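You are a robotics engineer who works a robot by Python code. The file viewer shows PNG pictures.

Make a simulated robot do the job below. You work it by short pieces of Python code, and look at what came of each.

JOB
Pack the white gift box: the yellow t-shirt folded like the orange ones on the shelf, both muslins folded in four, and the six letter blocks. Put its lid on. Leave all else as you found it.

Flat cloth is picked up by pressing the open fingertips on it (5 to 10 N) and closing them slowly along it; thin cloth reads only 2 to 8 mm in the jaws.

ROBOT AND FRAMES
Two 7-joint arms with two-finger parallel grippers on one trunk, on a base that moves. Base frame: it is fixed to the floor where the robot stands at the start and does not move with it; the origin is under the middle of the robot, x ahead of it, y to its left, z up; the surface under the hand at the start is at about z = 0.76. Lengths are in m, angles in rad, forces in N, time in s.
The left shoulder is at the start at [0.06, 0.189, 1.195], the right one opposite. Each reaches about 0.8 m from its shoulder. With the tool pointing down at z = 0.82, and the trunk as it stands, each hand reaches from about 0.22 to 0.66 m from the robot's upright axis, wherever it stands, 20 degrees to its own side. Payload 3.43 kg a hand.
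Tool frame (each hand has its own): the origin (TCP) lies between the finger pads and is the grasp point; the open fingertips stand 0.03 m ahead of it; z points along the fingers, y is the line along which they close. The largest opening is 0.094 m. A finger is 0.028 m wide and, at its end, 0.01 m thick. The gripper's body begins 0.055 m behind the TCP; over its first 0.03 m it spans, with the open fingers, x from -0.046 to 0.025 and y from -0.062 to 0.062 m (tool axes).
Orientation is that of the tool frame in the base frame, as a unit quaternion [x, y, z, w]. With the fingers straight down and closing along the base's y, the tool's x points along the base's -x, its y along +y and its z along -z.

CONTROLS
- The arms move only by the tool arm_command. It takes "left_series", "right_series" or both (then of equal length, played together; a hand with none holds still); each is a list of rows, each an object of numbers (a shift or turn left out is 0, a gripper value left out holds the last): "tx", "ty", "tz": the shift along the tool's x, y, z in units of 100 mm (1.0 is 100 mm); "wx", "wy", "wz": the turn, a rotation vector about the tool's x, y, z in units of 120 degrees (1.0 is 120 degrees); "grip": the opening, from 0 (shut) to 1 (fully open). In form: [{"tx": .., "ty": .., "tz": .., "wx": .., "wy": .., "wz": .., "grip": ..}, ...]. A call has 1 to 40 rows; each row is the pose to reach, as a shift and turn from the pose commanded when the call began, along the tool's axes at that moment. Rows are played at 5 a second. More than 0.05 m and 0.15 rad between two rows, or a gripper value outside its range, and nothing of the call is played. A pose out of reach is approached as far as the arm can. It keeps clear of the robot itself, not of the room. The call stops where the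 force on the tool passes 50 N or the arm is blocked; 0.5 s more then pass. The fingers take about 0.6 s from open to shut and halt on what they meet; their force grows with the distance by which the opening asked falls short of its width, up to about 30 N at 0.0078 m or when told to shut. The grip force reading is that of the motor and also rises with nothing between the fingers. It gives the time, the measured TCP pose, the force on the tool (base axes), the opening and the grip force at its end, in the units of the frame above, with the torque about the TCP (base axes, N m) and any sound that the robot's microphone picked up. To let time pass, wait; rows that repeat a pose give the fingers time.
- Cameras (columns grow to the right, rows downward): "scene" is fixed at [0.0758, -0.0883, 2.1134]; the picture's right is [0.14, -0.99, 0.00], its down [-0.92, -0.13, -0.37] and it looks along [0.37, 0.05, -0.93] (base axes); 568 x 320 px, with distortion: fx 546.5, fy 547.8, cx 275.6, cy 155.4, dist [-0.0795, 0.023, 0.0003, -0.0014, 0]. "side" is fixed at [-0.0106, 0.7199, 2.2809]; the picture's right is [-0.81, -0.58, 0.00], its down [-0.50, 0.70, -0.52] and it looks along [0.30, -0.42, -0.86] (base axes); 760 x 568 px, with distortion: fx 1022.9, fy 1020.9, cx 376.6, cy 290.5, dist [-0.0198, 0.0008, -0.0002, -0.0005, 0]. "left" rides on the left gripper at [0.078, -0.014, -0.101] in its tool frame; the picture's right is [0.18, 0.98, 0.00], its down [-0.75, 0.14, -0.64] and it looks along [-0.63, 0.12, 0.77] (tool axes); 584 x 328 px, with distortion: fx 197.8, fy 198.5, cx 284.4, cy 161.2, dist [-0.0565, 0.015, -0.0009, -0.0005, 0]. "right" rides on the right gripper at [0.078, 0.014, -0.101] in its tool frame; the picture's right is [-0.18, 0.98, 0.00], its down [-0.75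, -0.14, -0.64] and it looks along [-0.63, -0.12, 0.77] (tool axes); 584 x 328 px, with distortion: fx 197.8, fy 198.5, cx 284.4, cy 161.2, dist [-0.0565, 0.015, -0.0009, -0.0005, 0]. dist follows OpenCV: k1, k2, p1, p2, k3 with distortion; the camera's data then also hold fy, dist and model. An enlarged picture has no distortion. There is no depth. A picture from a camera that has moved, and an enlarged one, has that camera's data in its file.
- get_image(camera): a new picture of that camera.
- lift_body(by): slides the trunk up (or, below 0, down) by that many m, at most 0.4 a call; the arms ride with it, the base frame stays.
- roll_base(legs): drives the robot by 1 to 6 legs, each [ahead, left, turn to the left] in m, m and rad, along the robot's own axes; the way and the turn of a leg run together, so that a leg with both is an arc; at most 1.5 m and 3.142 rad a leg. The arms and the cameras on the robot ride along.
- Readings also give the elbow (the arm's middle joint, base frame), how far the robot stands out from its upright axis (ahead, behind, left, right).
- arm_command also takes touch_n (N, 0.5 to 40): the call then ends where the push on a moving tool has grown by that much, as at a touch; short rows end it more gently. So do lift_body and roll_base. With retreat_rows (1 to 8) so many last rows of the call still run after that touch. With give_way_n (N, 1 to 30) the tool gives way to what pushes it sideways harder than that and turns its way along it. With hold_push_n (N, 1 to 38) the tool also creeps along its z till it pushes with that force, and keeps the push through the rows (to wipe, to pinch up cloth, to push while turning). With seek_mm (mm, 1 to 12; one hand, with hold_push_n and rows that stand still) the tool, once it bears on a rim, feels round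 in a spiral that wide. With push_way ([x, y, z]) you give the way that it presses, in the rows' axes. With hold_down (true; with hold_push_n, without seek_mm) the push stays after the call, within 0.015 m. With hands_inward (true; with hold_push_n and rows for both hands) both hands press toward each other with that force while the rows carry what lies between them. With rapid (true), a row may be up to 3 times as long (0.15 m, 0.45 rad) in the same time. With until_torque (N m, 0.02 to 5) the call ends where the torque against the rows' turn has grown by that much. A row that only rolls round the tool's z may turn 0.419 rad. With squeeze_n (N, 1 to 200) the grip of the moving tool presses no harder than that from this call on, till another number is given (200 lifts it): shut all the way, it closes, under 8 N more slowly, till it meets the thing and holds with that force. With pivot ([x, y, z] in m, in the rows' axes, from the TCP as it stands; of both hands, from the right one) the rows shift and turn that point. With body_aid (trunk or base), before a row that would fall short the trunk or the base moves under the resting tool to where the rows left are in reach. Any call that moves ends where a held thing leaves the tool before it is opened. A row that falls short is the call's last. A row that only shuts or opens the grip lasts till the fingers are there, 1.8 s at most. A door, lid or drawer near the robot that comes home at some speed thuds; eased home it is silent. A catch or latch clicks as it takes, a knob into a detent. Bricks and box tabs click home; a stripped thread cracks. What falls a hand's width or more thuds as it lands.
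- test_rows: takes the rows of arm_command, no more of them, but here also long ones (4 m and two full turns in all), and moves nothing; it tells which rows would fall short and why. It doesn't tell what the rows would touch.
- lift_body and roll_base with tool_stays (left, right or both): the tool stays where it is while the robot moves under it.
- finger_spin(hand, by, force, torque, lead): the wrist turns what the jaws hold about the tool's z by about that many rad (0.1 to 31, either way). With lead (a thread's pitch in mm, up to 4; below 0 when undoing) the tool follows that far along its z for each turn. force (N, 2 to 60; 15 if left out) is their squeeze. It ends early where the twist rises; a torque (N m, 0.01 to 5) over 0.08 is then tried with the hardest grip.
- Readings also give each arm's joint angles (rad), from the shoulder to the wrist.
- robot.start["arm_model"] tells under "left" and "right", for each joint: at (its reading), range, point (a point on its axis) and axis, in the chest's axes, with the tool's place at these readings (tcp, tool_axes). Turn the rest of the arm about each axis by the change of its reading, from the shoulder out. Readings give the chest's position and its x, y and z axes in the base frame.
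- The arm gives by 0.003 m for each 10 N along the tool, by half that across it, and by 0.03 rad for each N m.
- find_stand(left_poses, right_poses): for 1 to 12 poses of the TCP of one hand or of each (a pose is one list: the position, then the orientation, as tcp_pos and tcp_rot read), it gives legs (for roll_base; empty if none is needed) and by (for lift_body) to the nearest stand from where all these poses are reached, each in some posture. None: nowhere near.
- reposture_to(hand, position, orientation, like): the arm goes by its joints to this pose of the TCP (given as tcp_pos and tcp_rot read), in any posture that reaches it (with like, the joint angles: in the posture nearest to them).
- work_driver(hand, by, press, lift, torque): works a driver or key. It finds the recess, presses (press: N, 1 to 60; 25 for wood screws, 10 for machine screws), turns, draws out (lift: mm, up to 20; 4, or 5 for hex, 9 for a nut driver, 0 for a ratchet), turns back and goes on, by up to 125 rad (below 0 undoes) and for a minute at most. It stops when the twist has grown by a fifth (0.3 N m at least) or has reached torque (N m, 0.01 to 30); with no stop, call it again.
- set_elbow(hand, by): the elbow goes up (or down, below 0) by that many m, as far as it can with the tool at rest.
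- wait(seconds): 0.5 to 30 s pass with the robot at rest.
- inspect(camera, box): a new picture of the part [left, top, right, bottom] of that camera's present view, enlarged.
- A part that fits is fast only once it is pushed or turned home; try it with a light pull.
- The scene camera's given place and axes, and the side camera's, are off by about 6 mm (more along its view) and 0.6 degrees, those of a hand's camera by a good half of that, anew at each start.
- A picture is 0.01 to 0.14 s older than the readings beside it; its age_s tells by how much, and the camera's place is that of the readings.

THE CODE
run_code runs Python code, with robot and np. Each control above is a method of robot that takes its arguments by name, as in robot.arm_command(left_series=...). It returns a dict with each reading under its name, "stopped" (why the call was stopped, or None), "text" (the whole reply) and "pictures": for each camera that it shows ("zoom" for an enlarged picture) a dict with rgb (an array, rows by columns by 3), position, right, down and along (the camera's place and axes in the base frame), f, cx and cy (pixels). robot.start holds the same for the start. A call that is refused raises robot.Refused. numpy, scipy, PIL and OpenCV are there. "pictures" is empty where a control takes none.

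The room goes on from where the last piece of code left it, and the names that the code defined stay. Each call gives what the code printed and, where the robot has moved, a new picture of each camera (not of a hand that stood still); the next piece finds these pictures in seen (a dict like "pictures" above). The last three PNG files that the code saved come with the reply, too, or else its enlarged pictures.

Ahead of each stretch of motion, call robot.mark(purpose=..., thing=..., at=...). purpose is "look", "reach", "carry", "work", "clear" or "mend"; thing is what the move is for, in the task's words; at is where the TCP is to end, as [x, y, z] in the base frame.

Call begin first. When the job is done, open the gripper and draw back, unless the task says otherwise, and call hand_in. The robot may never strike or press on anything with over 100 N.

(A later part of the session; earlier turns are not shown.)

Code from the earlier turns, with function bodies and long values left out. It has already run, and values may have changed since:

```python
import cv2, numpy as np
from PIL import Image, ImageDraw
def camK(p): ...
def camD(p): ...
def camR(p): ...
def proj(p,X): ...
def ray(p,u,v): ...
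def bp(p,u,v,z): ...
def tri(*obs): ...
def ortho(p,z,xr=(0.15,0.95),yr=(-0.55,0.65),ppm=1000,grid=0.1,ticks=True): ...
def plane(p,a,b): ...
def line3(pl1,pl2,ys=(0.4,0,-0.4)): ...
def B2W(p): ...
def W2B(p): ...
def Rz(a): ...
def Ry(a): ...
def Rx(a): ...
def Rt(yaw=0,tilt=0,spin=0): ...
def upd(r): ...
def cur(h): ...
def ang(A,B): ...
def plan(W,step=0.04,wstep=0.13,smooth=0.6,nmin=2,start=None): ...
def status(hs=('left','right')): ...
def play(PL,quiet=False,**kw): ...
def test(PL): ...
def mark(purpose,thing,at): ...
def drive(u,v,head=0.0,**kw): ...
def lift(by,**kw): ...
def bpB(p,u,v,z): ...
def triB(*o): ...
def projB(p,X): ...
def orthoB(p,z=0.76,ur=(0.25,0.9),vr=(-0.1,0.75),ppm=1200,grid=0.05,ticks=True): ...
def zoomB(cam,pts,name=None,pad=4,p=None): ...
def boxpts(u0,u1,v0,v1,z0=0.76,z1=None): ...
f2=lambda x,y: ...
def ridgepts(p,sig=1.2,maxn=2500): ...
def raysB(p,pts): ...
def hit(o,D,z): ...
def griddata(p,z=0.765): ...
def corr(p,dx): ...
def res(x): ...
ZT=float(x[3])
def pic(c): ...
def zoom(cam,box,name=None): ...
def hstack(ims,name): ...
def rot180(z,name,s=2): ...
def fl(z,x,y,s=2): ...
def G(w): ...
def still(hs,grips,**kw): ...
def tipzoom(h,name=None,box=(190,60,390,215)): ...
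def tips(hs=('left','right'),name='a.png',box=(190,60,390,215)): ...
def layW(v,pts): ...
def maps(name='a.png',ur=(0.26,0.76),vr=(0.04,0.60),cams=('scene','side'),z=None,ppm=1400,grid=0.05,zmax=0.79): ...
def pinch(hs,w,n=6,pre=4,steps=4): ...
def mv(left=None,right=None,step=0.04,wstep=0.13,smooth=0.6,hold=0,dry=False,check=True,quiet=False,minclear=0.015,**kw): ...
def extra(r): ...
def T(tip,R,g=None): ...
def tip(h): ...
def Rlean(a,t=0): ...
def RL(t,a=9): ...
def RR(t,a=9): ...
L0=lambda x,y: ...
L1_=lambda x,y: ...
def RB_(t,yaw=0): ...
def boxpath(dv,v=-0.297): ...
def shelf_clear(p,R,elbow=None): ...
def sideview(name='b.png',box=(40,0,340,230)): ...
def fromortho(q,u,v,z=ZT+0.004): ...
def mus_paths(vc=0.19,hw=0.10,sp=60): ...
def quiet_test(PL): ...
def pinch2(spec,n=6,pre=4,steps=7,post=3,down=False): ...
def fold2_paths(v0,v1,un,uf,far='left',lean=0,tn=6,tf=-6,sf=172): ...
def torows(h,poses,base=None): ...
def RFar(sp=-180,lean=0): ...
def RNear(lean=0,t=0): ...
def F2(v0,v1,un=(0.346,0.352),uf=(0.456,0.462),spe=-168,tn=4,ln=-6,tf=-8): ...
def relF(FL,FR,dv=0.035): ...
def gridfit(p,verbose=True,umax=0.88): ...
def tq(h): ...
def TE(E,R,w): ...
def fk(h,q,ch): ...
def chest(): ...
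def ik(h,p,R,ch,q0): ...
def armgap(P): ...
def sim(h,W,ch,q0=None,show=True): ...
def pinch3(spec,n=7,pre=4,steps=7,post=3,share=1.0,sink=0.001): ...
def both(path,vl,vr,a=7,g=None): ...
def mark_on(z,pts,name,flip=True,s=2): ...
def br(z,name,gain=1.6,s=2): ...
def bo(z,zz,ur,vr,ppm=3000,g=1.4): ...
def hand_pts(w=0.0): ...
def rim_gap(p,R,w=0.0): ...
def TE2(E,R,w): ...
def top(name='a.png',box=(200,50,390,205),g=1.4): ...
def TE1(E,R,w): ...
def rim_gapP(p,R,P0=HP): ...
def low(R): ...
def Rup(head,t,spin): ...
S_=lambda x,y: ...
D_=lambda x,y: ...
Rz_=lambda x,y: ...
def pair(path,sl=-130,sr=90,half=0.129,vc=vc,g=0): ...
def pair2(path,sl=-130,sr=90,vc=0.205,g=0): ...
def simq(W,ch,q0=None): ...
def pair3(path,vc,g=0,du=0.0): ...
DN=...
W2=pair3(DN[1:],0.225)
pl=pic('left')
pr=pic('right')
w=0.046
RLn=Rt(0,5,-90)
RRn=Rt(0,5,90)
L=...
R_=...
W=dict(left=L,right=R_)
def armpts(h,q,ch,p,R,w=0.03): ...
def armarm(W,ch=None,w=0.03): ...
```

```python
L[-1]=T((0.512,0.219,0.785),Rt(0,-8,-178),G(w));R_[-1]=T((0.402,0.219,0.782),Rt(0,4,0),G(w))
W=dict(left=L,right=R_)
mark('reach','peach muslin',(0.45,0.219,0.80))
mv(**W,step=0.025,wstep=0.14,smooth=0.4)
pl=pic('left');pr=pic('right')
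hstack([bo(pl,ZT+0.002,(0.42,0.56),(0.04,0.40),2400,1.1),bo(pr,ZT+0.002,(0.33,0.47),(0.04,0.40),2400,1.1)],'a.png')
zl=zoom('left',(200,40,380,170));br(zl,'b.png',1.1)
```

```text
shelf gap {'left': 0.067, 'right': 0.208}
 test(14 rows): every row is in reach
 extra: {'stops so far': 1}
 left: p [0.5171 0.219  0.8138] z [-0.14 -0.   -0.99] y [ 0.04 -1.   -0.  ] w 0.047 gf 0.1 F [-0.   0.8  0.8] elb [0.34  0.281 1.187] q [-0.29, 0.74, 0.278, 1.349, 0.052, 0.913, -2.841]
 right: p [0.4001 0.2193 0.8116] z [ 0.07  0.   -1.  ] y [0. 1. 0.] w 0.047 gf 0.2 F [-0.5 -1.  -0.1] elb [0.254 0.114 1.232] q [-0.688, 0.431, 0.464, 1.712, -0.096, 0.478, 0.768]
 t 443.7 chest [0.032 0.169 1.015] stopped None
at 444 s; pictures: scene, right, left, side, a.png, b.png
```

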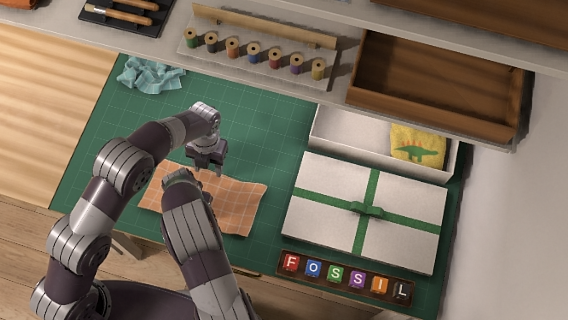

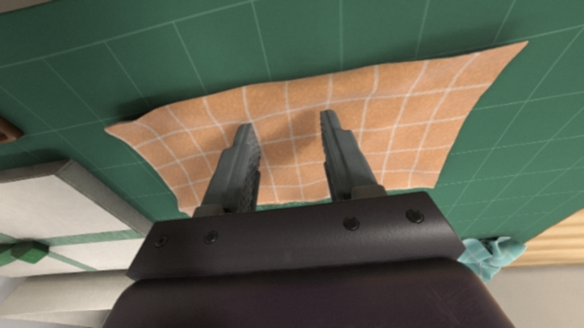

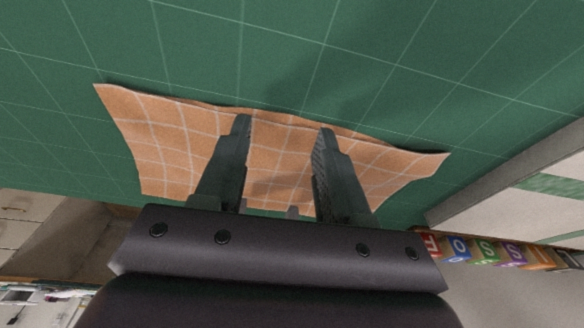

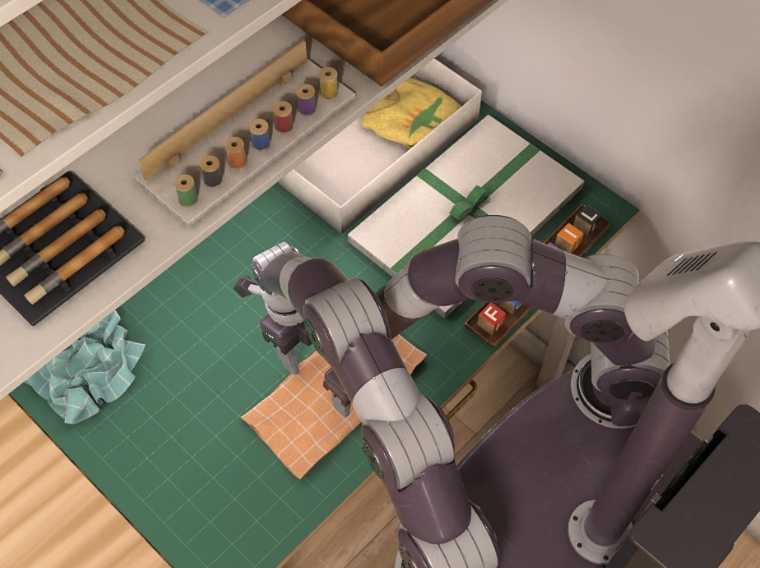

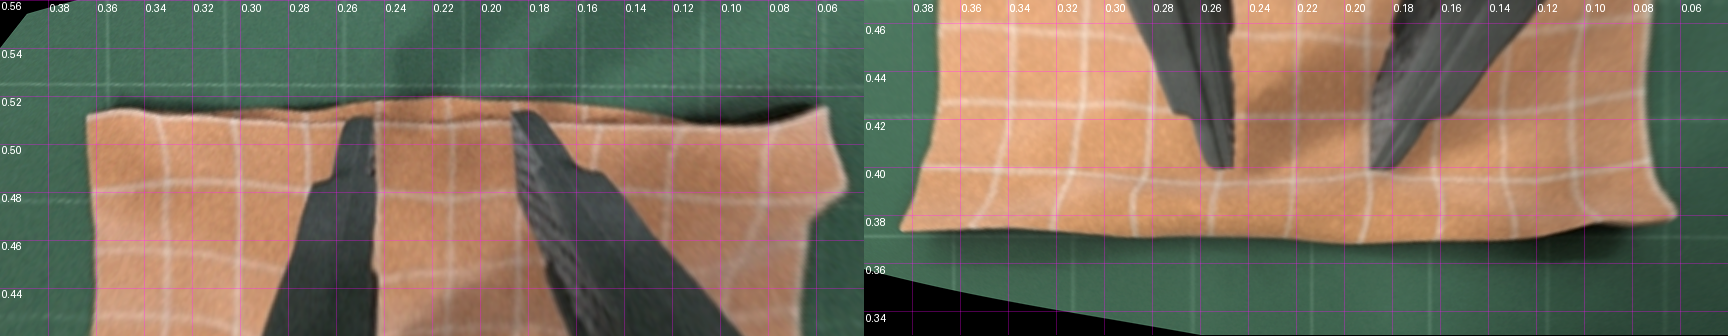

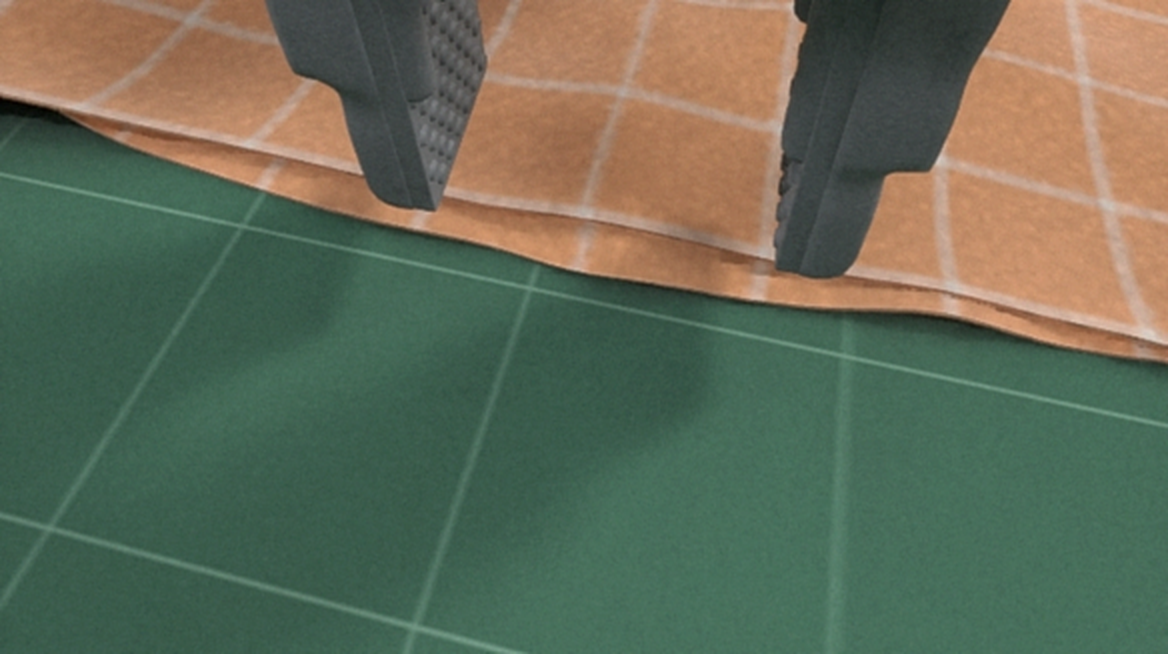

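```python
mv(right=[T((0.395,0.222,0.769),Rt(0,4,0),G(w))],step=0.02,quiet=True)
p,R=cur('right');d=R.T@np.array([-1.,0,0])
rows=[{'grip':G(w)}]*3+[{'tx':float(d[0]*s*10),'ty':float(d[1]*s*10),'tz':float(d[2]*s*10),'grip':G(w)} for s in(0.003,0.006,0.009,0.010)]
r=upd(robot.arm_command(right_series=rows,hold_push_n=4));extra(r);status();print(tip('right'))
pl=pic('left');pr=pic('right')
hstack([bo(pl,ZT+0.001,(0.47,0.54),(0.12,0.30),4500,1.1),bo(pr,ZT+0.002,(0.34,0.41),(0.13,0.31),4500,1.1)],'a.png')
zl=zoom('left',(200,40,380,170));br(zl,'b.png',1.1)
```

```text
shelf gap {'right': 0.215}
 test(2 rows): every row is in reach
 extra: {'stops so far': 1}
 extra: {'stops so far': 1}
 left: p [0.517  0.2194 0.8138] z [-0.14 -0.   -0.99] y [ 0.04 -1.   -0.  ] w 0.047 gf 0.0 F [0.2 0.8 0.5] elb [0.34  0.281 1.187] q [-0.29, 0.738, 0.278, 1.351, 0.054, 0.911, -2.84]
 right: p [0.3837 0.2222 0.7927] z [ 0.07  0.   -1.  ] y [0. 1. 0.] w 0.0439 gf 0.1 F [ 1.5 -0.6  2.3] elb [0.252 0.121 1.224] q [-0.721, 0.443, 0.501, 1.731, -0.117, 0.415, 0.827]
 t 446.4 chest [0.032 0.169 1.015] stopped None
[0.38581649 0.22218686 0.76277371]
at 446 s; pictures: scene, right, side, a.png, b.png
```

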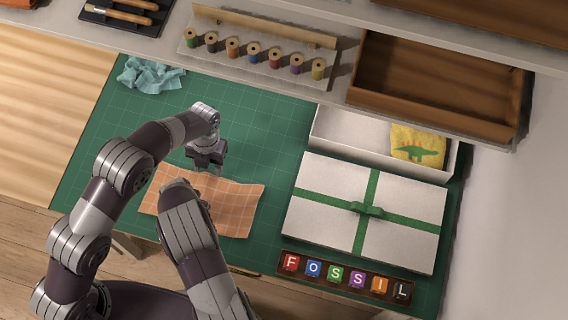

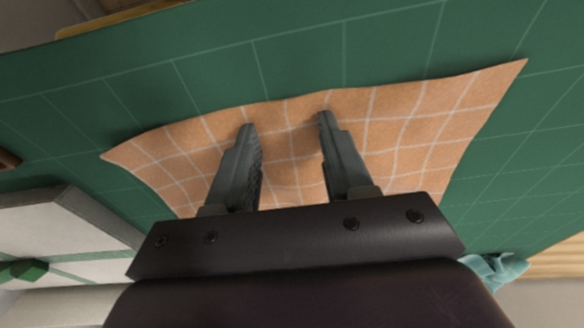

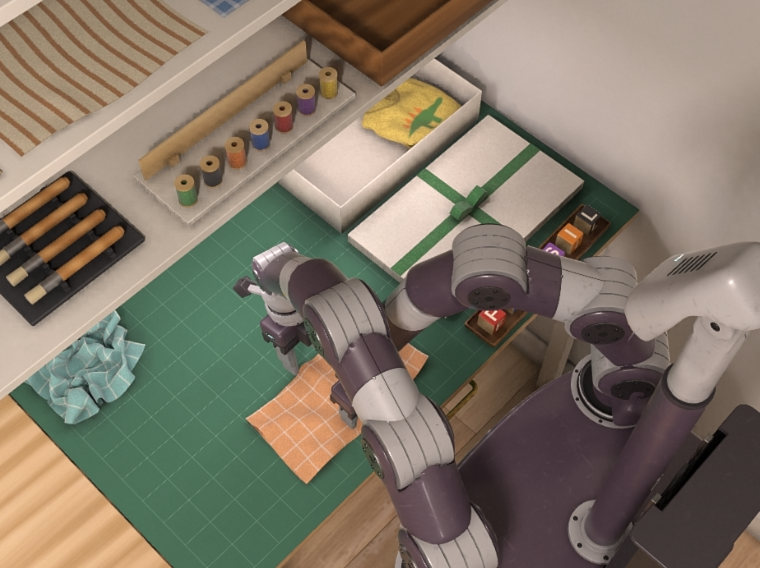

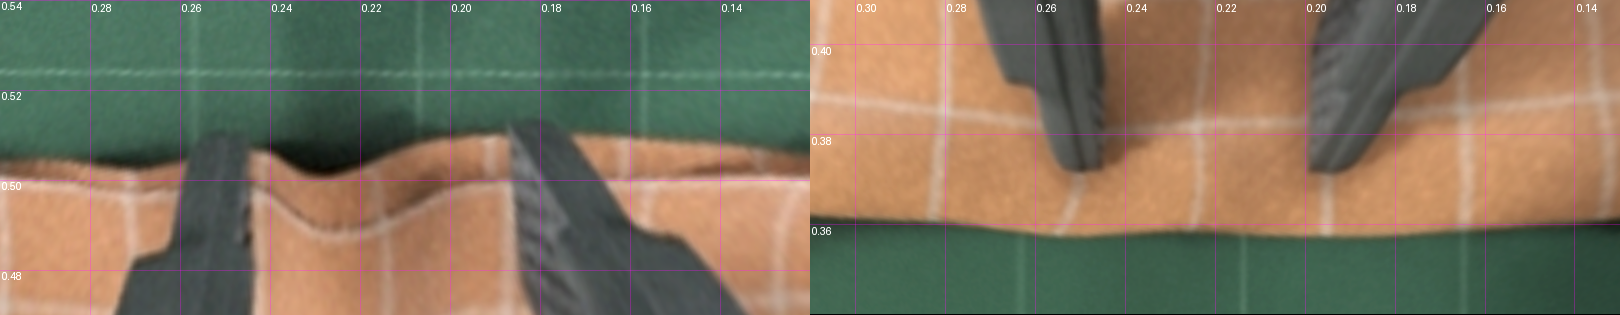

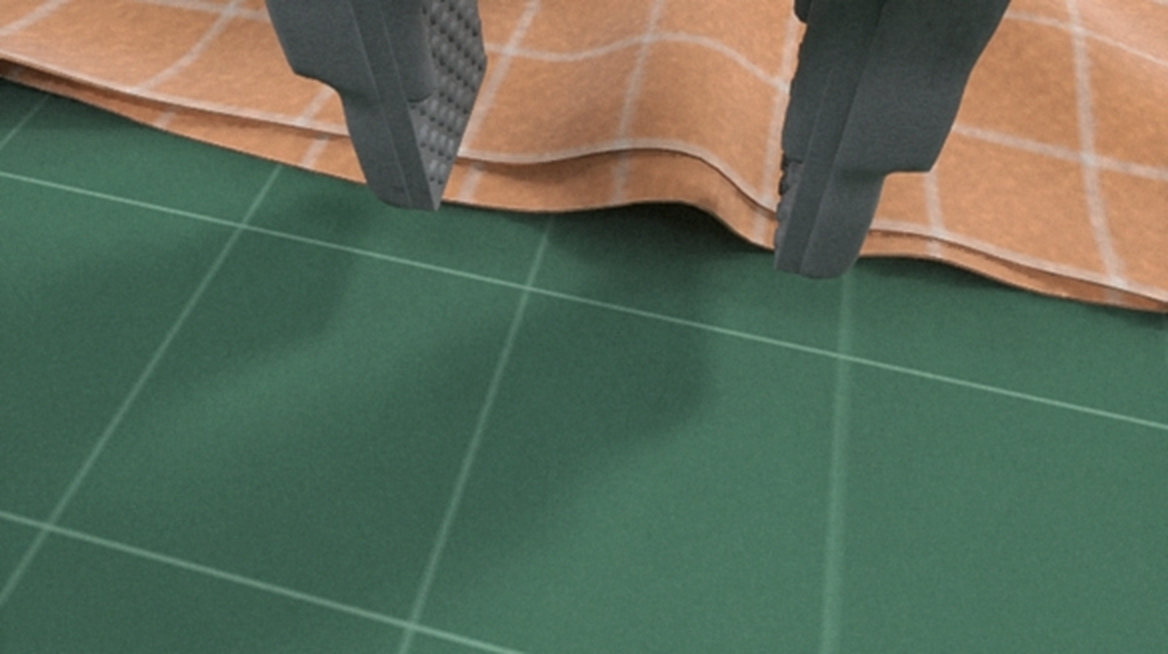

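```python
Lg=[T((0.498,0.217,0.776),Rt(0,-8,-179),G(w)),T((0.4935,0.217,0.769),Rt(0,-8,-180),G(w))]
print(armarm(dict(left=Lg,right=[cur('right')]*2)))
mv(left=Lg,step=0.02,quiet=True)
pinch2({'left':(w,None),'right':(0.044,None)},n=7)
tips()
```

```text
[(0.021, 'arm', 'arm'), (0.019, 'arm', 'arm')]
 shelf gap {'left': 0.077}
 test(3 rows): every row is in reach
 extra: {'stops so far': 1}
 extra: {'left_mean force': [0.04, -0.14, 7.04], 'right_mean force': [-0.56, -0.8, 6.98], 'stops so far': 1}
 left: p [0.4971 0.217  0.7941] z [-0.13 -0.   -0.99] y [-0. -1.  0.] w 0.0062 gf 4.2 F [ 0.3 -0.4  7.1] elb [0.337 0.279 1.187] q [-0.307, 0.705, 0.335, 1.424, 0.059, 0.799, -2.88]
 right: p [0.3836 0.2218 0.7925] z [ 0.07  0.   -1.  ] y [-0.  1.  0.] w 0.0019 gf 24.6 F [-1.6 -1.1  7.4] elb [0.254 0.122 1.224] q [-0.719, 0.447, 0.501, 1.728, -0.108, 0.417, 0.81]
 t 456.1 chest [0.031 0.169 1.015] stopped None
 tips {'left': array([0.4932, 0.2169, 0.7644]), 'right': array([0.3855, 0.2219, 0.7626])}
at 456 s; pictures: scene, right, left, side, a.png
```

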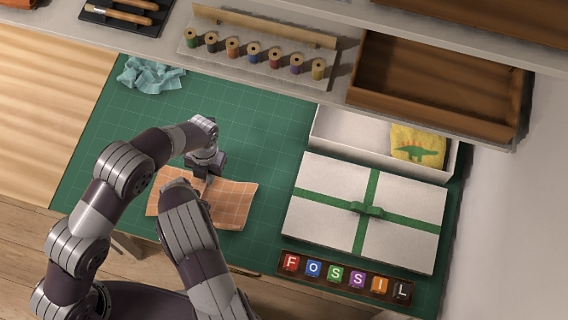

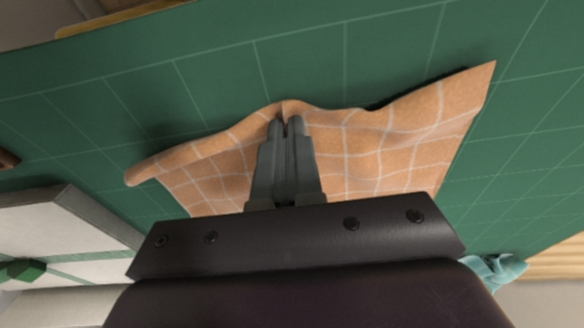

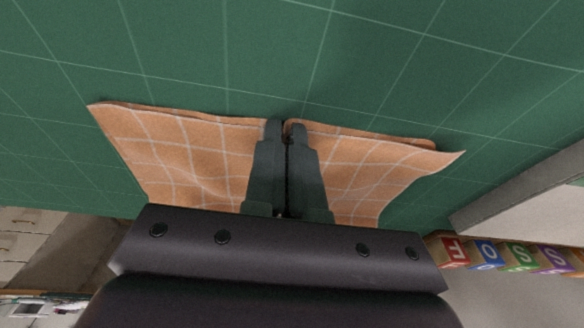

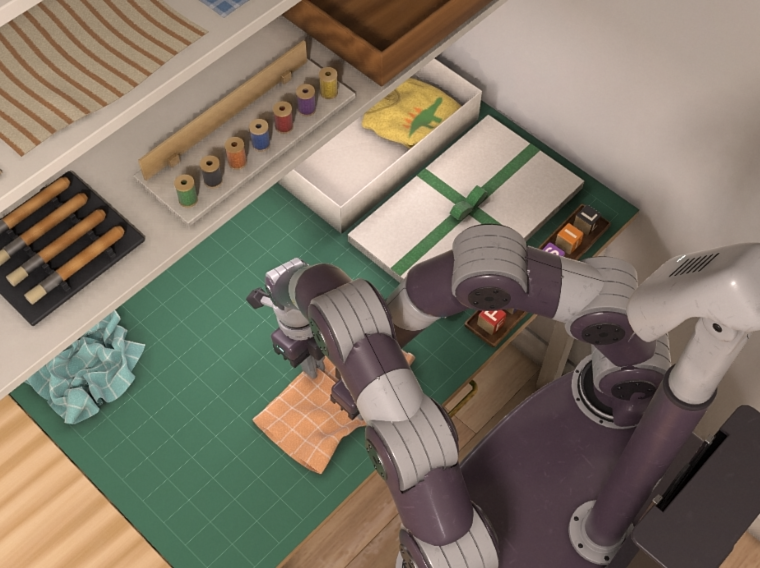

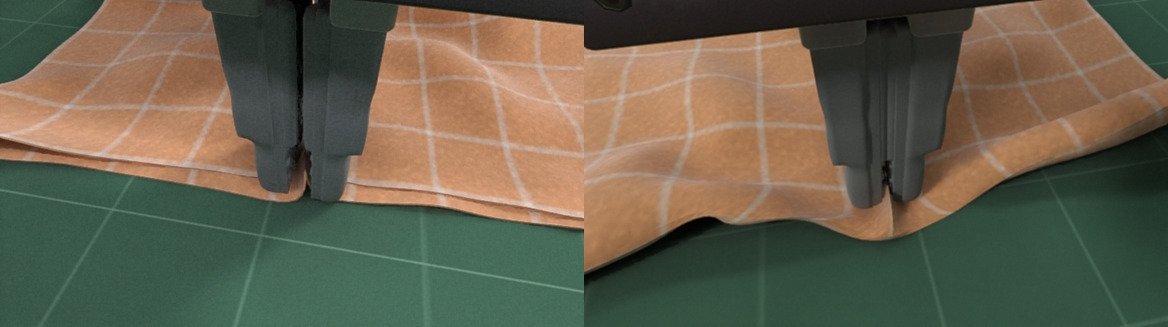

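```python
(pl_,Rl_),(pr_,Rr_)=cur('left'),cur('right')
mark('work','peach muslin',(0.44,0.22,0.95))
mv(left=[(pl_+[0,0,0.003],Rl_,0),(pl_+[0,0,0.012],Rl_,0)],right=[(pr_+[0,0,0.003],Rr_,0),(pr_+[0,0,0.012],Rr_,0)],step=0.006,hold=1)
tips(box=(220,70,350,170))
```

```text
shelf gap {'left': 0.092, 'right': 0.226}
 test(5 rows): every row is in reach
 extra: {'stops so far': 1}
 left: p [0.4968 0.2168 0.8043] z [-0.13 -0.   -0.99] y [-0. -1.  0.] w 0.0034 gf 30.0 F [0.1 0.7 0.4] elb [0.333 0.279 1.194] q [-0.309, 0.684, 0.326, 1.433, 0.059, 0.824, -2.875]
 right: p [0.3837 0.2216 0.8021] z [ 0.07  0.   -1.  ] y [0. 1. 0.] w 0.0019 gf 23.7 F [-0.1 -0.7 -0.1] elb [0.249 0.118 1.23 ] q [-0.721, 0.421, 0.492, 1.742, -0.11, 0.435, 0.813]
 t 457.3 chest [0.032 0.169 1.015] stopped None
at 457 s; pictures: scene, right, left, side, a.png
```

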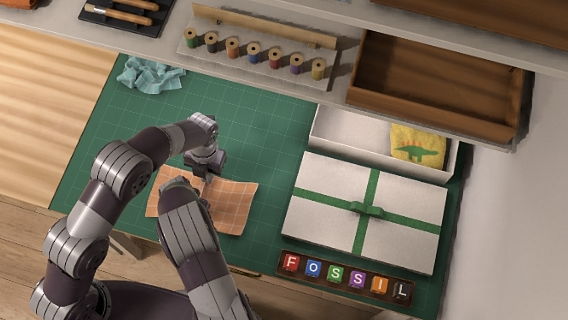

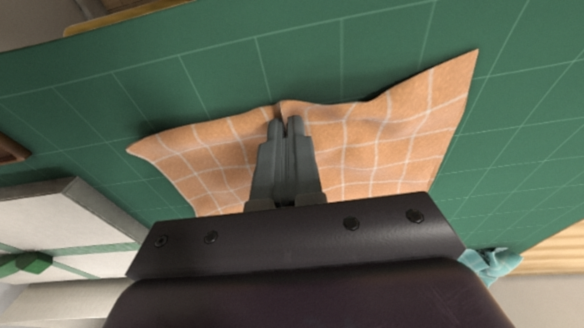

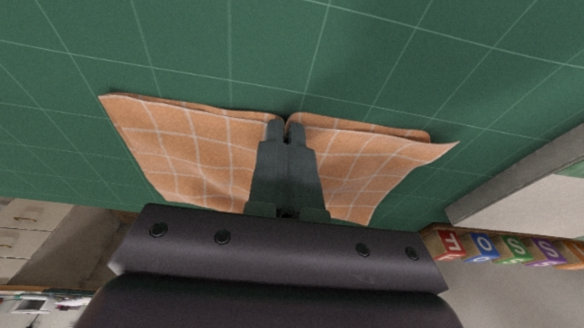

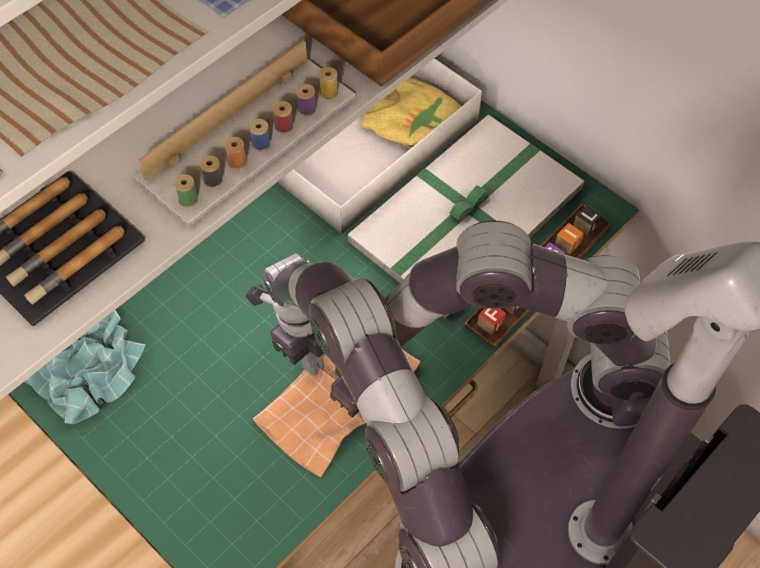

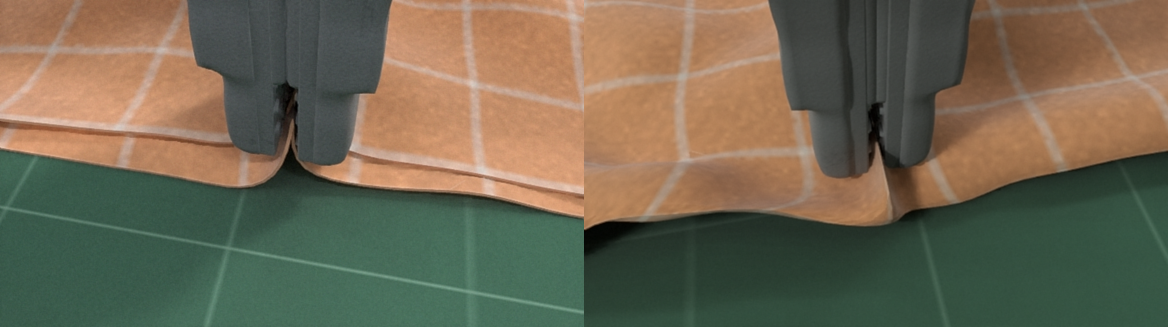

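```python
def pairrot(path,sep=0.107,g=0):
    "path: (u,v,z,psi,t,a)"
    L=[];R_=[]
    for u,v,z,psi,t,a in path:
        d=Rz(psi)@np.array([sep/2,0,0]);c=np.array([u,v,z])
        L.append(T(c+d,Ry(-t)@Rz(psi)@Rt(0,-a,-180),g));R_.append(T(c-d,Ry(-t)@Rz(psi)@Rt(0,a,0),g))
    return dict(left=L,right=R_)
UP=[(0.44,0.219,0.81,-2,0,6),(0.44,0.219,0.86,0,6,6),(0.445,0.215,0.905,6,10,6),(0.46,0.20,0.93,30,13,6),(0.49,0.17,0.95,62,15,6.5),(0.53,0.135,0.96,90,17,7)]
W=pairrot(UP);simq(W,chest());print(armarm(W,w=0.0))
print(ang(W['left'][-1][1],RL(17,7)),ang(W['right'][-1][1],RR(17,7)))
mv(**W,step=0.025,dry=True)
```

```text
left q6 [np.float64(0.86), np.float64(0.83), np.float64(0.86), np.float64(0.83), np.float64(0.78), np.float64(0.71)] q4 [np.float64(1.46), np.float64(1.56), np.float64(1.59), np.float64(1.62), np.float64(1.63), np.float64(1.61)] q7 [np.float64(-2.89), np.float64(-2.81), np.float64(-2.7), np.float64(-2.34), np.float64(-1.8), np.float64(-1.24)] err 0.0 gap 0.039
right q6 [np.float64(0.5), np.float64(0.54), np.float64(0.59), np.float64(0.55), np.float64(0.58), np.float64(0.69)] q4 [np.float64(1.77), np.float64(1.84), np.float64(1.89), np.float64(1.96), np.float64(1.89), np.float64(1.68)] q7 [np.float64(0.89), np.float64(1.0), np.float64(0.91), np.float64(0.31), np.float64(-0.69), np.float64(-1.46)] err 0.0 gap 0.062
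[(0.025, 'arm', 'arm'), (0.033, 'arm', 'arm'), (0.032, 'arm', 'arm'), (0.033, 'hand', 'hand'), (0.035, 'hand', 'hand'), (0.036, 'hand', 'hand')]
0.03609468455870508 0.03609468455870476
 shelf gap {'left': 0.039, 'right': 0.062}
 test(18 rows): every row is in reach
at 457 s; pictures: scene, side
```

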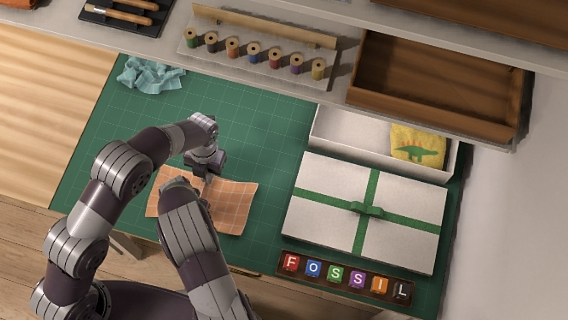

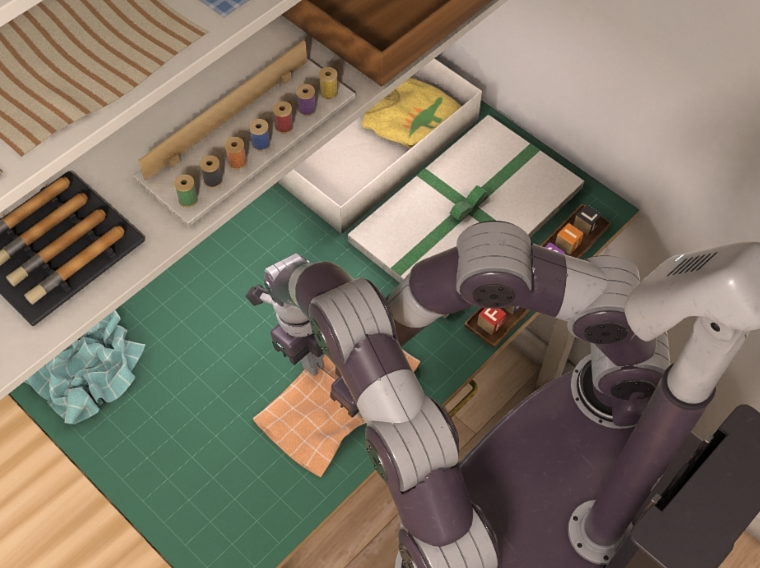

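```python
W['left'][-1]=T((0.53,0.135+0.0535,0.96),RL(17,7),0);W['right'][-1]=T((0.53,0.135-0.0535,0.96),RR(17,7),0)
mark('work','peach muslin',(0.52,0.135,0.989))
mv(**W,step=0.025)
z1=zoomB('side',boxpts(0.45,0.62,0.03,0.24,0.80,0.98));z2=zoomB('scene',boxpts(0.45,0.62,0.03,0.24,0.80,0.98))
hstack([Image.fromarray(z['rgb']) for z in(z1,z2)],'a.png')
tips(name='b.png',box=(190,30,390,180))
```

```text
shelf gap {'left': 0.039, 'right': 0.062}
 test(18 rows): every row is in reach
 extra: {'stops so far': 1}
 left: p [0.5215 0.1907 0.9874] z [ 0.29 -0.12 -0.95] y [0.96 0.03 0.29] w 0.0034 gf 30.5 F [-0.  -1.3  0.5] elb [0.227 0.304 1.292] q [-0.363, 0.246, 0.258, 1.602, 0.003, 0.717, -1.192]
 right: p [0.5209 0.0786 0.9886] z [ 0.29  0.11 -0.95] y [-0.96  0.04 -0.29] w 0.0019 gf 24.3 F [-0.3  1.8 -0.2] elb [0.217 0.005 1.3  ] q [-0.208, 0.209, 0.225, 1.702, 0.086, 0.691, -1.401]
 t 461.5 chest [0.032 0.168 1.015] stopped None
at 463 s; pictures: scene, right, left, side, a.png, b.png
```

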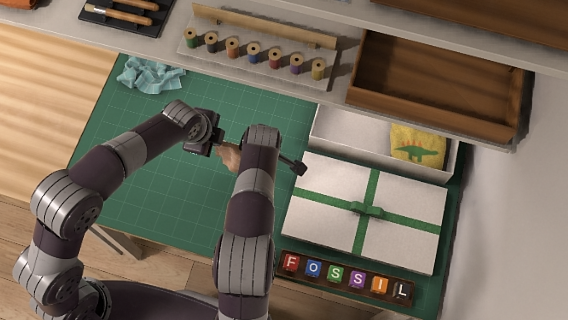

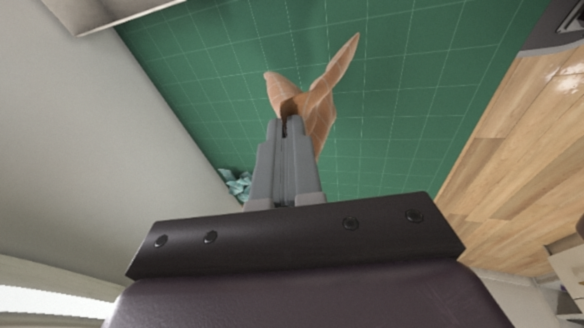

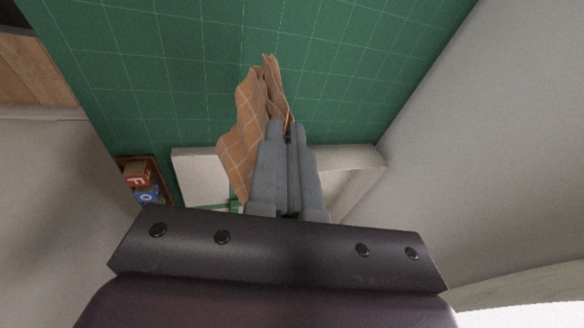

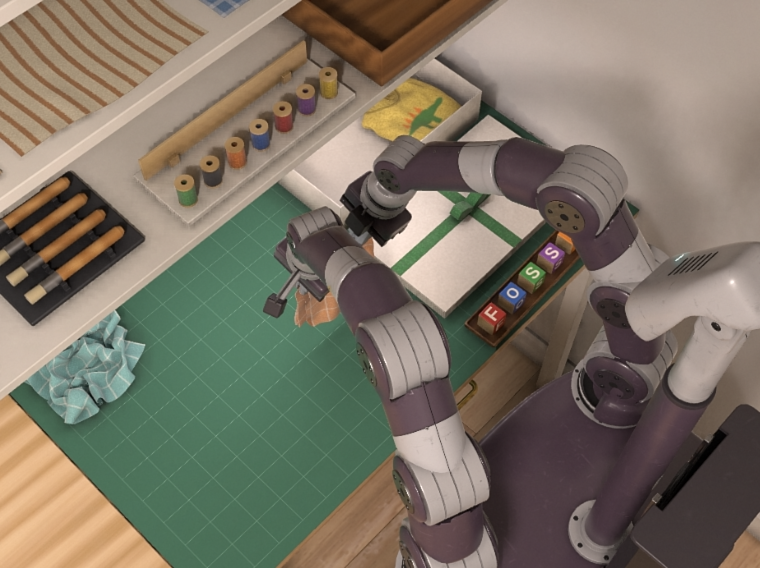

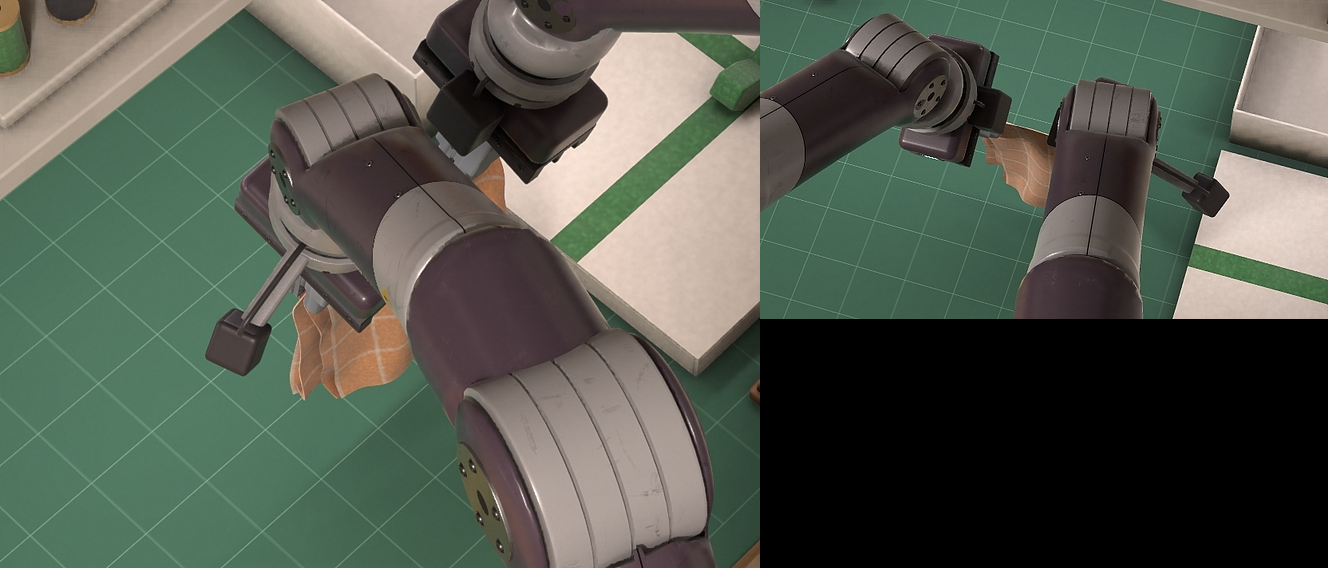

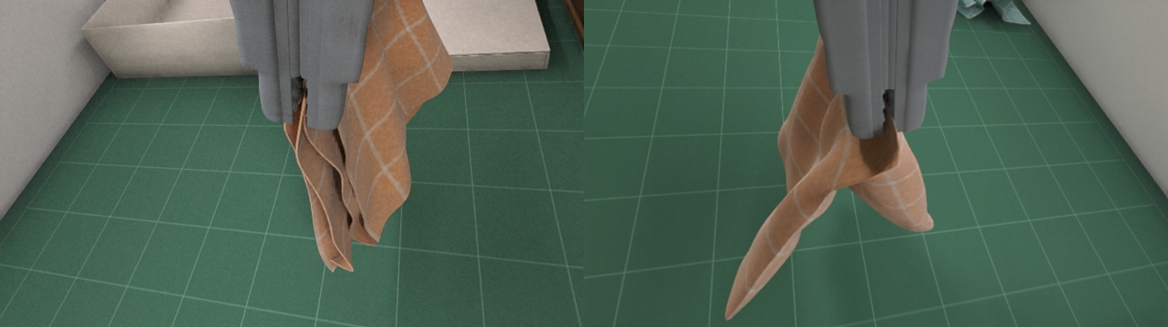

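```python
pr=pic('right');pl=pic('left')
def raysph(p,x,y,c,r):
    o=W2B(p['position']);a=bpB(p,x,y,0.7);d=(a-o)/np.linalg.norm(a-o);b=d@(c-o);disc=b*b-((c-o)@(c-o)-r*r)
    return (o+d*(b+np.sqrt(disc))).round(3) if disc>0 else None
tr=tip('right');tl=tip('left');print(tr,tl)
for r_ in(0.10,0.12,0.135):
    print(r_,'near leg',raysph(pr,359,33,tr,r_),'far leg',raysph(pr,265,73,tr,r_),'left corners',raysph(pl,263,54,tl,r_),raysph(pl,251,68,tl,r_))
zr=zoom('right',(235,15,395,165));br(zr,'a.png',1.3)
zl=zoom('left',(190,35,340,205));br(zl,'b.png',1.3)
```

```text
[0.52963152 0.08200614 0.96009494] [0.53019746 0.18728688 0.95888769]
0.1 near leg [0.48  0.046 0.881] far leg [0.577 0.074 0.872] left corners [0.533 0.209 0.861] [0.522 0.193 0.859]
0.12 near leg [0.48  0.054 0.855] far leg [0.586 0.081 0.854] left corners [0.538 0.202 0.84 ] [0.526 0.185 0.839]
0.135 near leg [0.48  0.059 0.837] far leg [0.592 0.087 0.841] left corners [0.541 0.196 0.825] [0.529 0.178 0.824]
at 463 s; pictures: a.png, b.png
```

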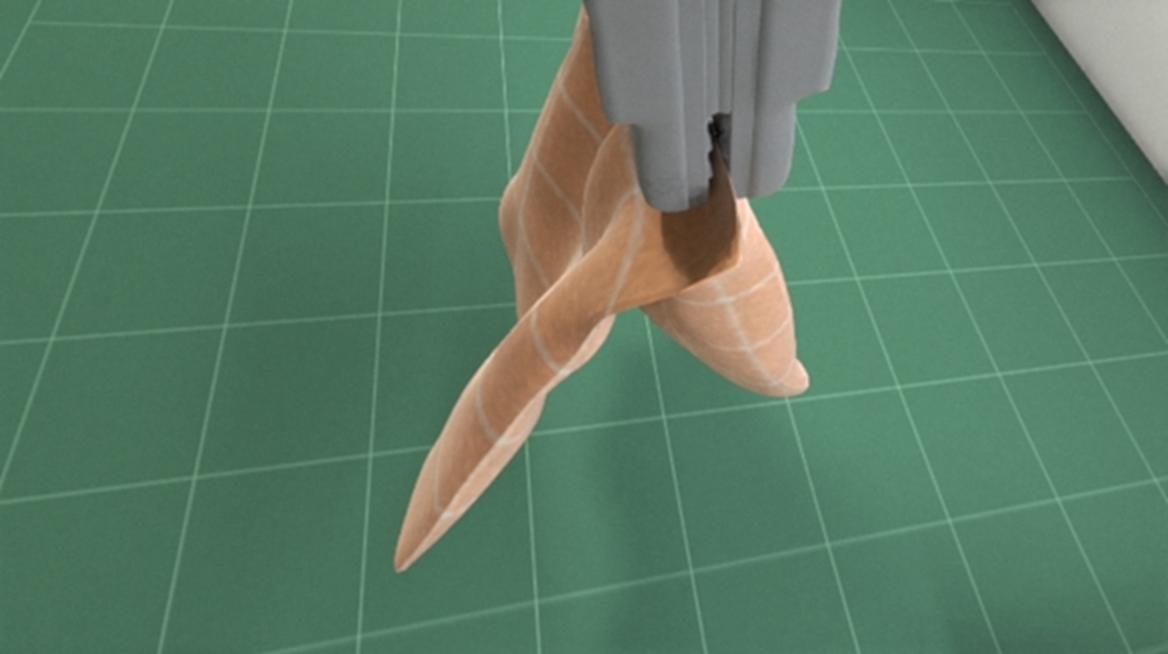

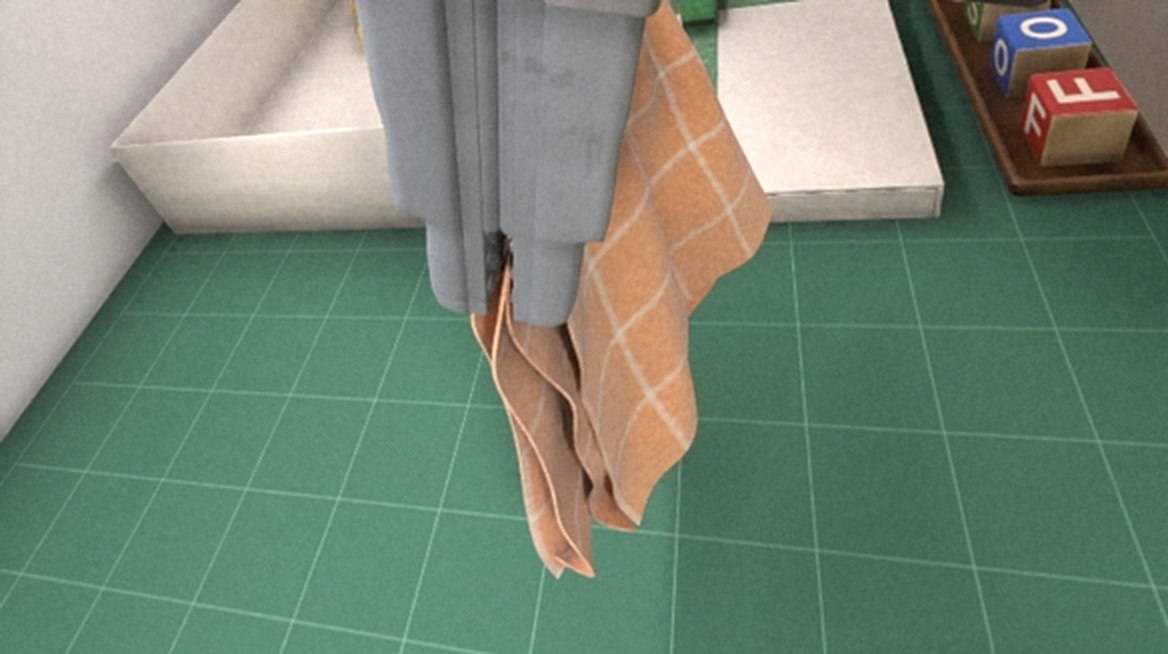

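```python
mark('carry','peach muslin',(0.70,-0.099,0.825))
drive(0.012,-0.06);status();print(tip('left'),tip('right'))
IN=[(0.585,0,0.958,34),(0.655,0,0.943,48),(0.70,0,0.93,53),(0.745,0,0.921,56),(0.80,0,0.909,58),(0.835,0,0.903,59),(0.858,0,0.903,63)]
W=both(IN,-0.047,-0.150,7,0);simq(W,chest());print([rim_gap(*w[:2]) for w in W['left']],[rim_gap(*w[:2]) for w in W['right']])
mv(**W,step=0.03,dry=True)
```

```text
extra: {'stops so far': 1}
 base [ 0.0127 -0.0645  0.    ] -0.25 None
 left: p [ 0.5043 -0.0339  0.9875] z [ 0.29 -0.11 -0.95] y [0.96 0.03 0.28] w 0.0034 gf 30.1 F [-0.1 -1.5  0.5] elb [0.21  0.079 1.292] q [-0.363, 0.248, 0.258, 1.602, 0.005, 0.719, -1.194]
 right: p [ 0.5044 -0.1464  0.9885] z [ 0.3   0.12 -0.95] y [-0.95  0.03 -0.3 ] w 0.0019 gf 24.5 F [ 0.   1.4 -0.3] elb [ 0.2   -0.219  1.301] q [-0.206, 0.206, 0.229, 1.707, 0.089, 0.682, -1.414]
 t 465.0 chest [ 0.014 -0.058  1.015] stopped None
[ 0.5129202  -0.03730607  0.95895329] [ 0.51330849 -0.14284554  0.960082  ]
left q6 [np.float64(0.4), np.float64(0.26), np.float64(0.25), np.float64(0.24), np.float64(0.25), np.float64(0.33), np.float64(0.38)] q4 [np.float64(1.53), np.float64(1.06), np.float64(0.79), np.float64(0.64), np.float64(0.57), np.float64(0.47), np.float64(0.34)] q7 [np.float64(-0.9), np.float64(-0.41), np.float64(-0.29), np.float64(-0.3), np.float64(-0.48), np.float64(-0.76), np.float64(-0.83)] err 0.0046 gap 0.018
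right q6 [np.float64(0.32), np.float64(0.13), np.float64(0.12), np.float64(0.12), np.float64(0.13), np.float64(0.19), np.float64(0.21)] q4 [np.float64(1.67), np.float64(1.17), np.float64(0.82), np.float64(0.65), np.float64(0.59), np.float64(0.52), np.float64(0.38)] q7 [np.float64(-1.33), np.float64(-0.87), np.float64(-0.74), np.float64(-0.73), np.float64(-0.86), np.float64(-1.07), np.float64(-1.04)] err 0.0 gap 0.018
[0.1292, 0.089, 0.0785, 0.0697, 0.0546, 0.047, 0.0403] [0.1292, 0.089, 0.0835, 0.07, 0.0651, 0.0637, 0.0509]
 shelf gap {'left': 0.017, 'right': 0.017}
 test(13 rows): left hand would fall short: row 13 (row 13: the arm is stretched; short by 0.005 m and 0.017 rad; no clear posture reaches the last pose from here; it does with the base 0.1 m ahead and 0.0 to the left; with body_aid the robot looks for a place from which the rows are in reach)
at 466 s; pictures: scene, right, left, side
```

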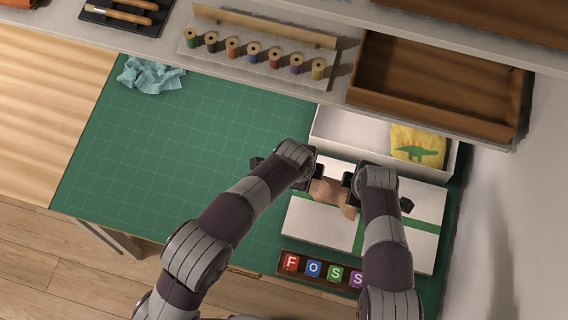

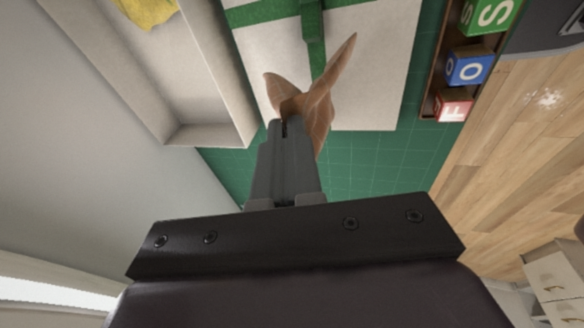

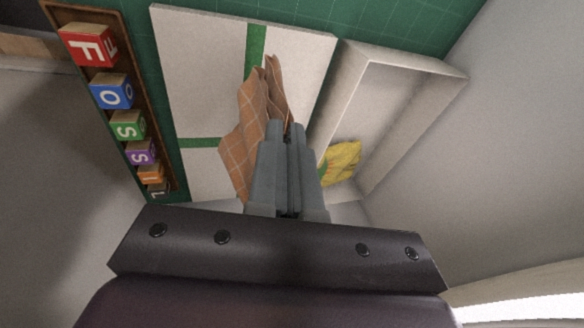

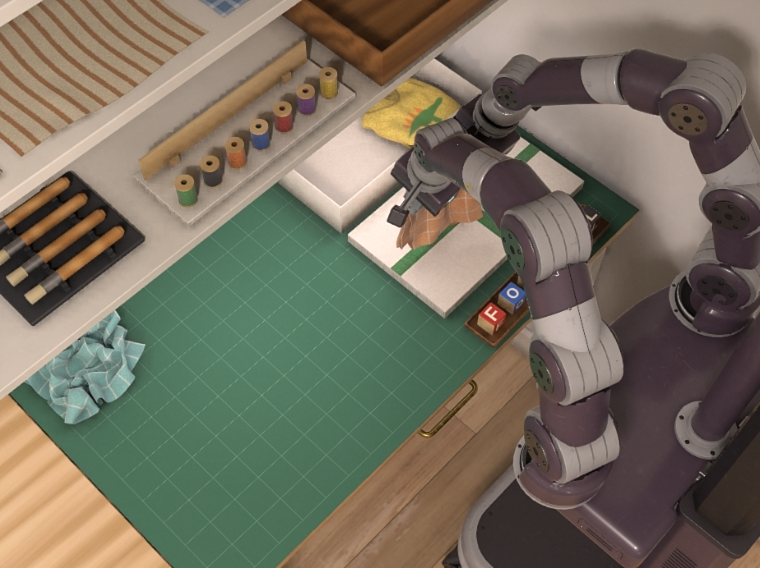

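```python
IN[-1]=(0.855,0,0.903,65)
W=both(IN,-0.047,-0.150,7,0);simq(W,chest())
mv(**W,step=0.03,minclear=0.014)
print(tip('left'),tip('right'))
pl=pic('left');pr=pic('right')
hstack([Image.fromarray(np.clip(x['rgb'][::-1,::-1]*1.3,0,255).astype(np.uint8)).resize((876,492),Image.LANCZOS) for x in(pl,pr)],'b.png')
```

```text
left q6 [np.float64(0.4), np.float64(0.26), np.float64(0.25), np.float64(0.24), np.float64(0.25), np.float64(0.33), np.float64(0.34)] q4 [np.float64(1.53), np.float64(1.06), np.float64(0.79), np.float64(0.64), np.float64(0.57), np.float64(0.47), np.float64(0.32)] q7 [np.float64(-0.9), np.float64(-0.41), np.float64(-0.29), np.float64(-0.3), np.float64(-0.48), np.float64(-0.76), np.float64(-0.7)] err 0.0 gap 0.018
right q6 [np.float64(0.32), np.float64(0.13), np.float64(0.12), np.float64(0.12), np.float64(0.13), np.float64(0.19), np.float64(0.18)] q4 [np.float64(1.67), np.float64(1.17), np.float64(0.82), np.float64(0.65), np.float64(0.59), np.float64(0.52), np.float64(0.27)] q7 [np.float64(-1.33), np.float64(-0.87), np.float64(-0.74), np.float64(-0.73), np.float64(-0.86), np.float64(-1.07), np.float64(-0.93)] err 0.0 gap 0.018
 shelf gap {'left': 0.017, 'right': 0.017}
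 test(13 rows): every row is in reach
 extra: {'stops so far': 1}
 left: p [ 0.8291 -0.0459  0.9161] z [ 0.9  -0.05 -0.42] y [0.43 0.11 0.9 ] w 0.0031 gf 29.9 F [-0.1  0.5  0.8] elb [0.38  0.041 1.036] q [-0.283, 1.442, -0.082, 0.452, -0.806, 0.288, -0.552]
 right: p [ 0.8275 -0.1508  0.9167] z [ 0.91  0.05 -0.42] y [-0.42  0.11 -0.9 ] w 0.0019 gf 24.6 F [-0.5 -0.2  0. ] elb [ 0.376 -0.201  1.063] q [-0.15, 1.143, 0.328, 0.44, -0.731, 0.122, -0.674]
 t 469.5 chest [ 0.016 -0.058  1.015] stopped None
[ 0.85619343 -0.04745508  0.90342005] [ 0.85472736 -0.14918751  0.90411914]
at 470 s; pictures: scene, right, left, side, b.png
```

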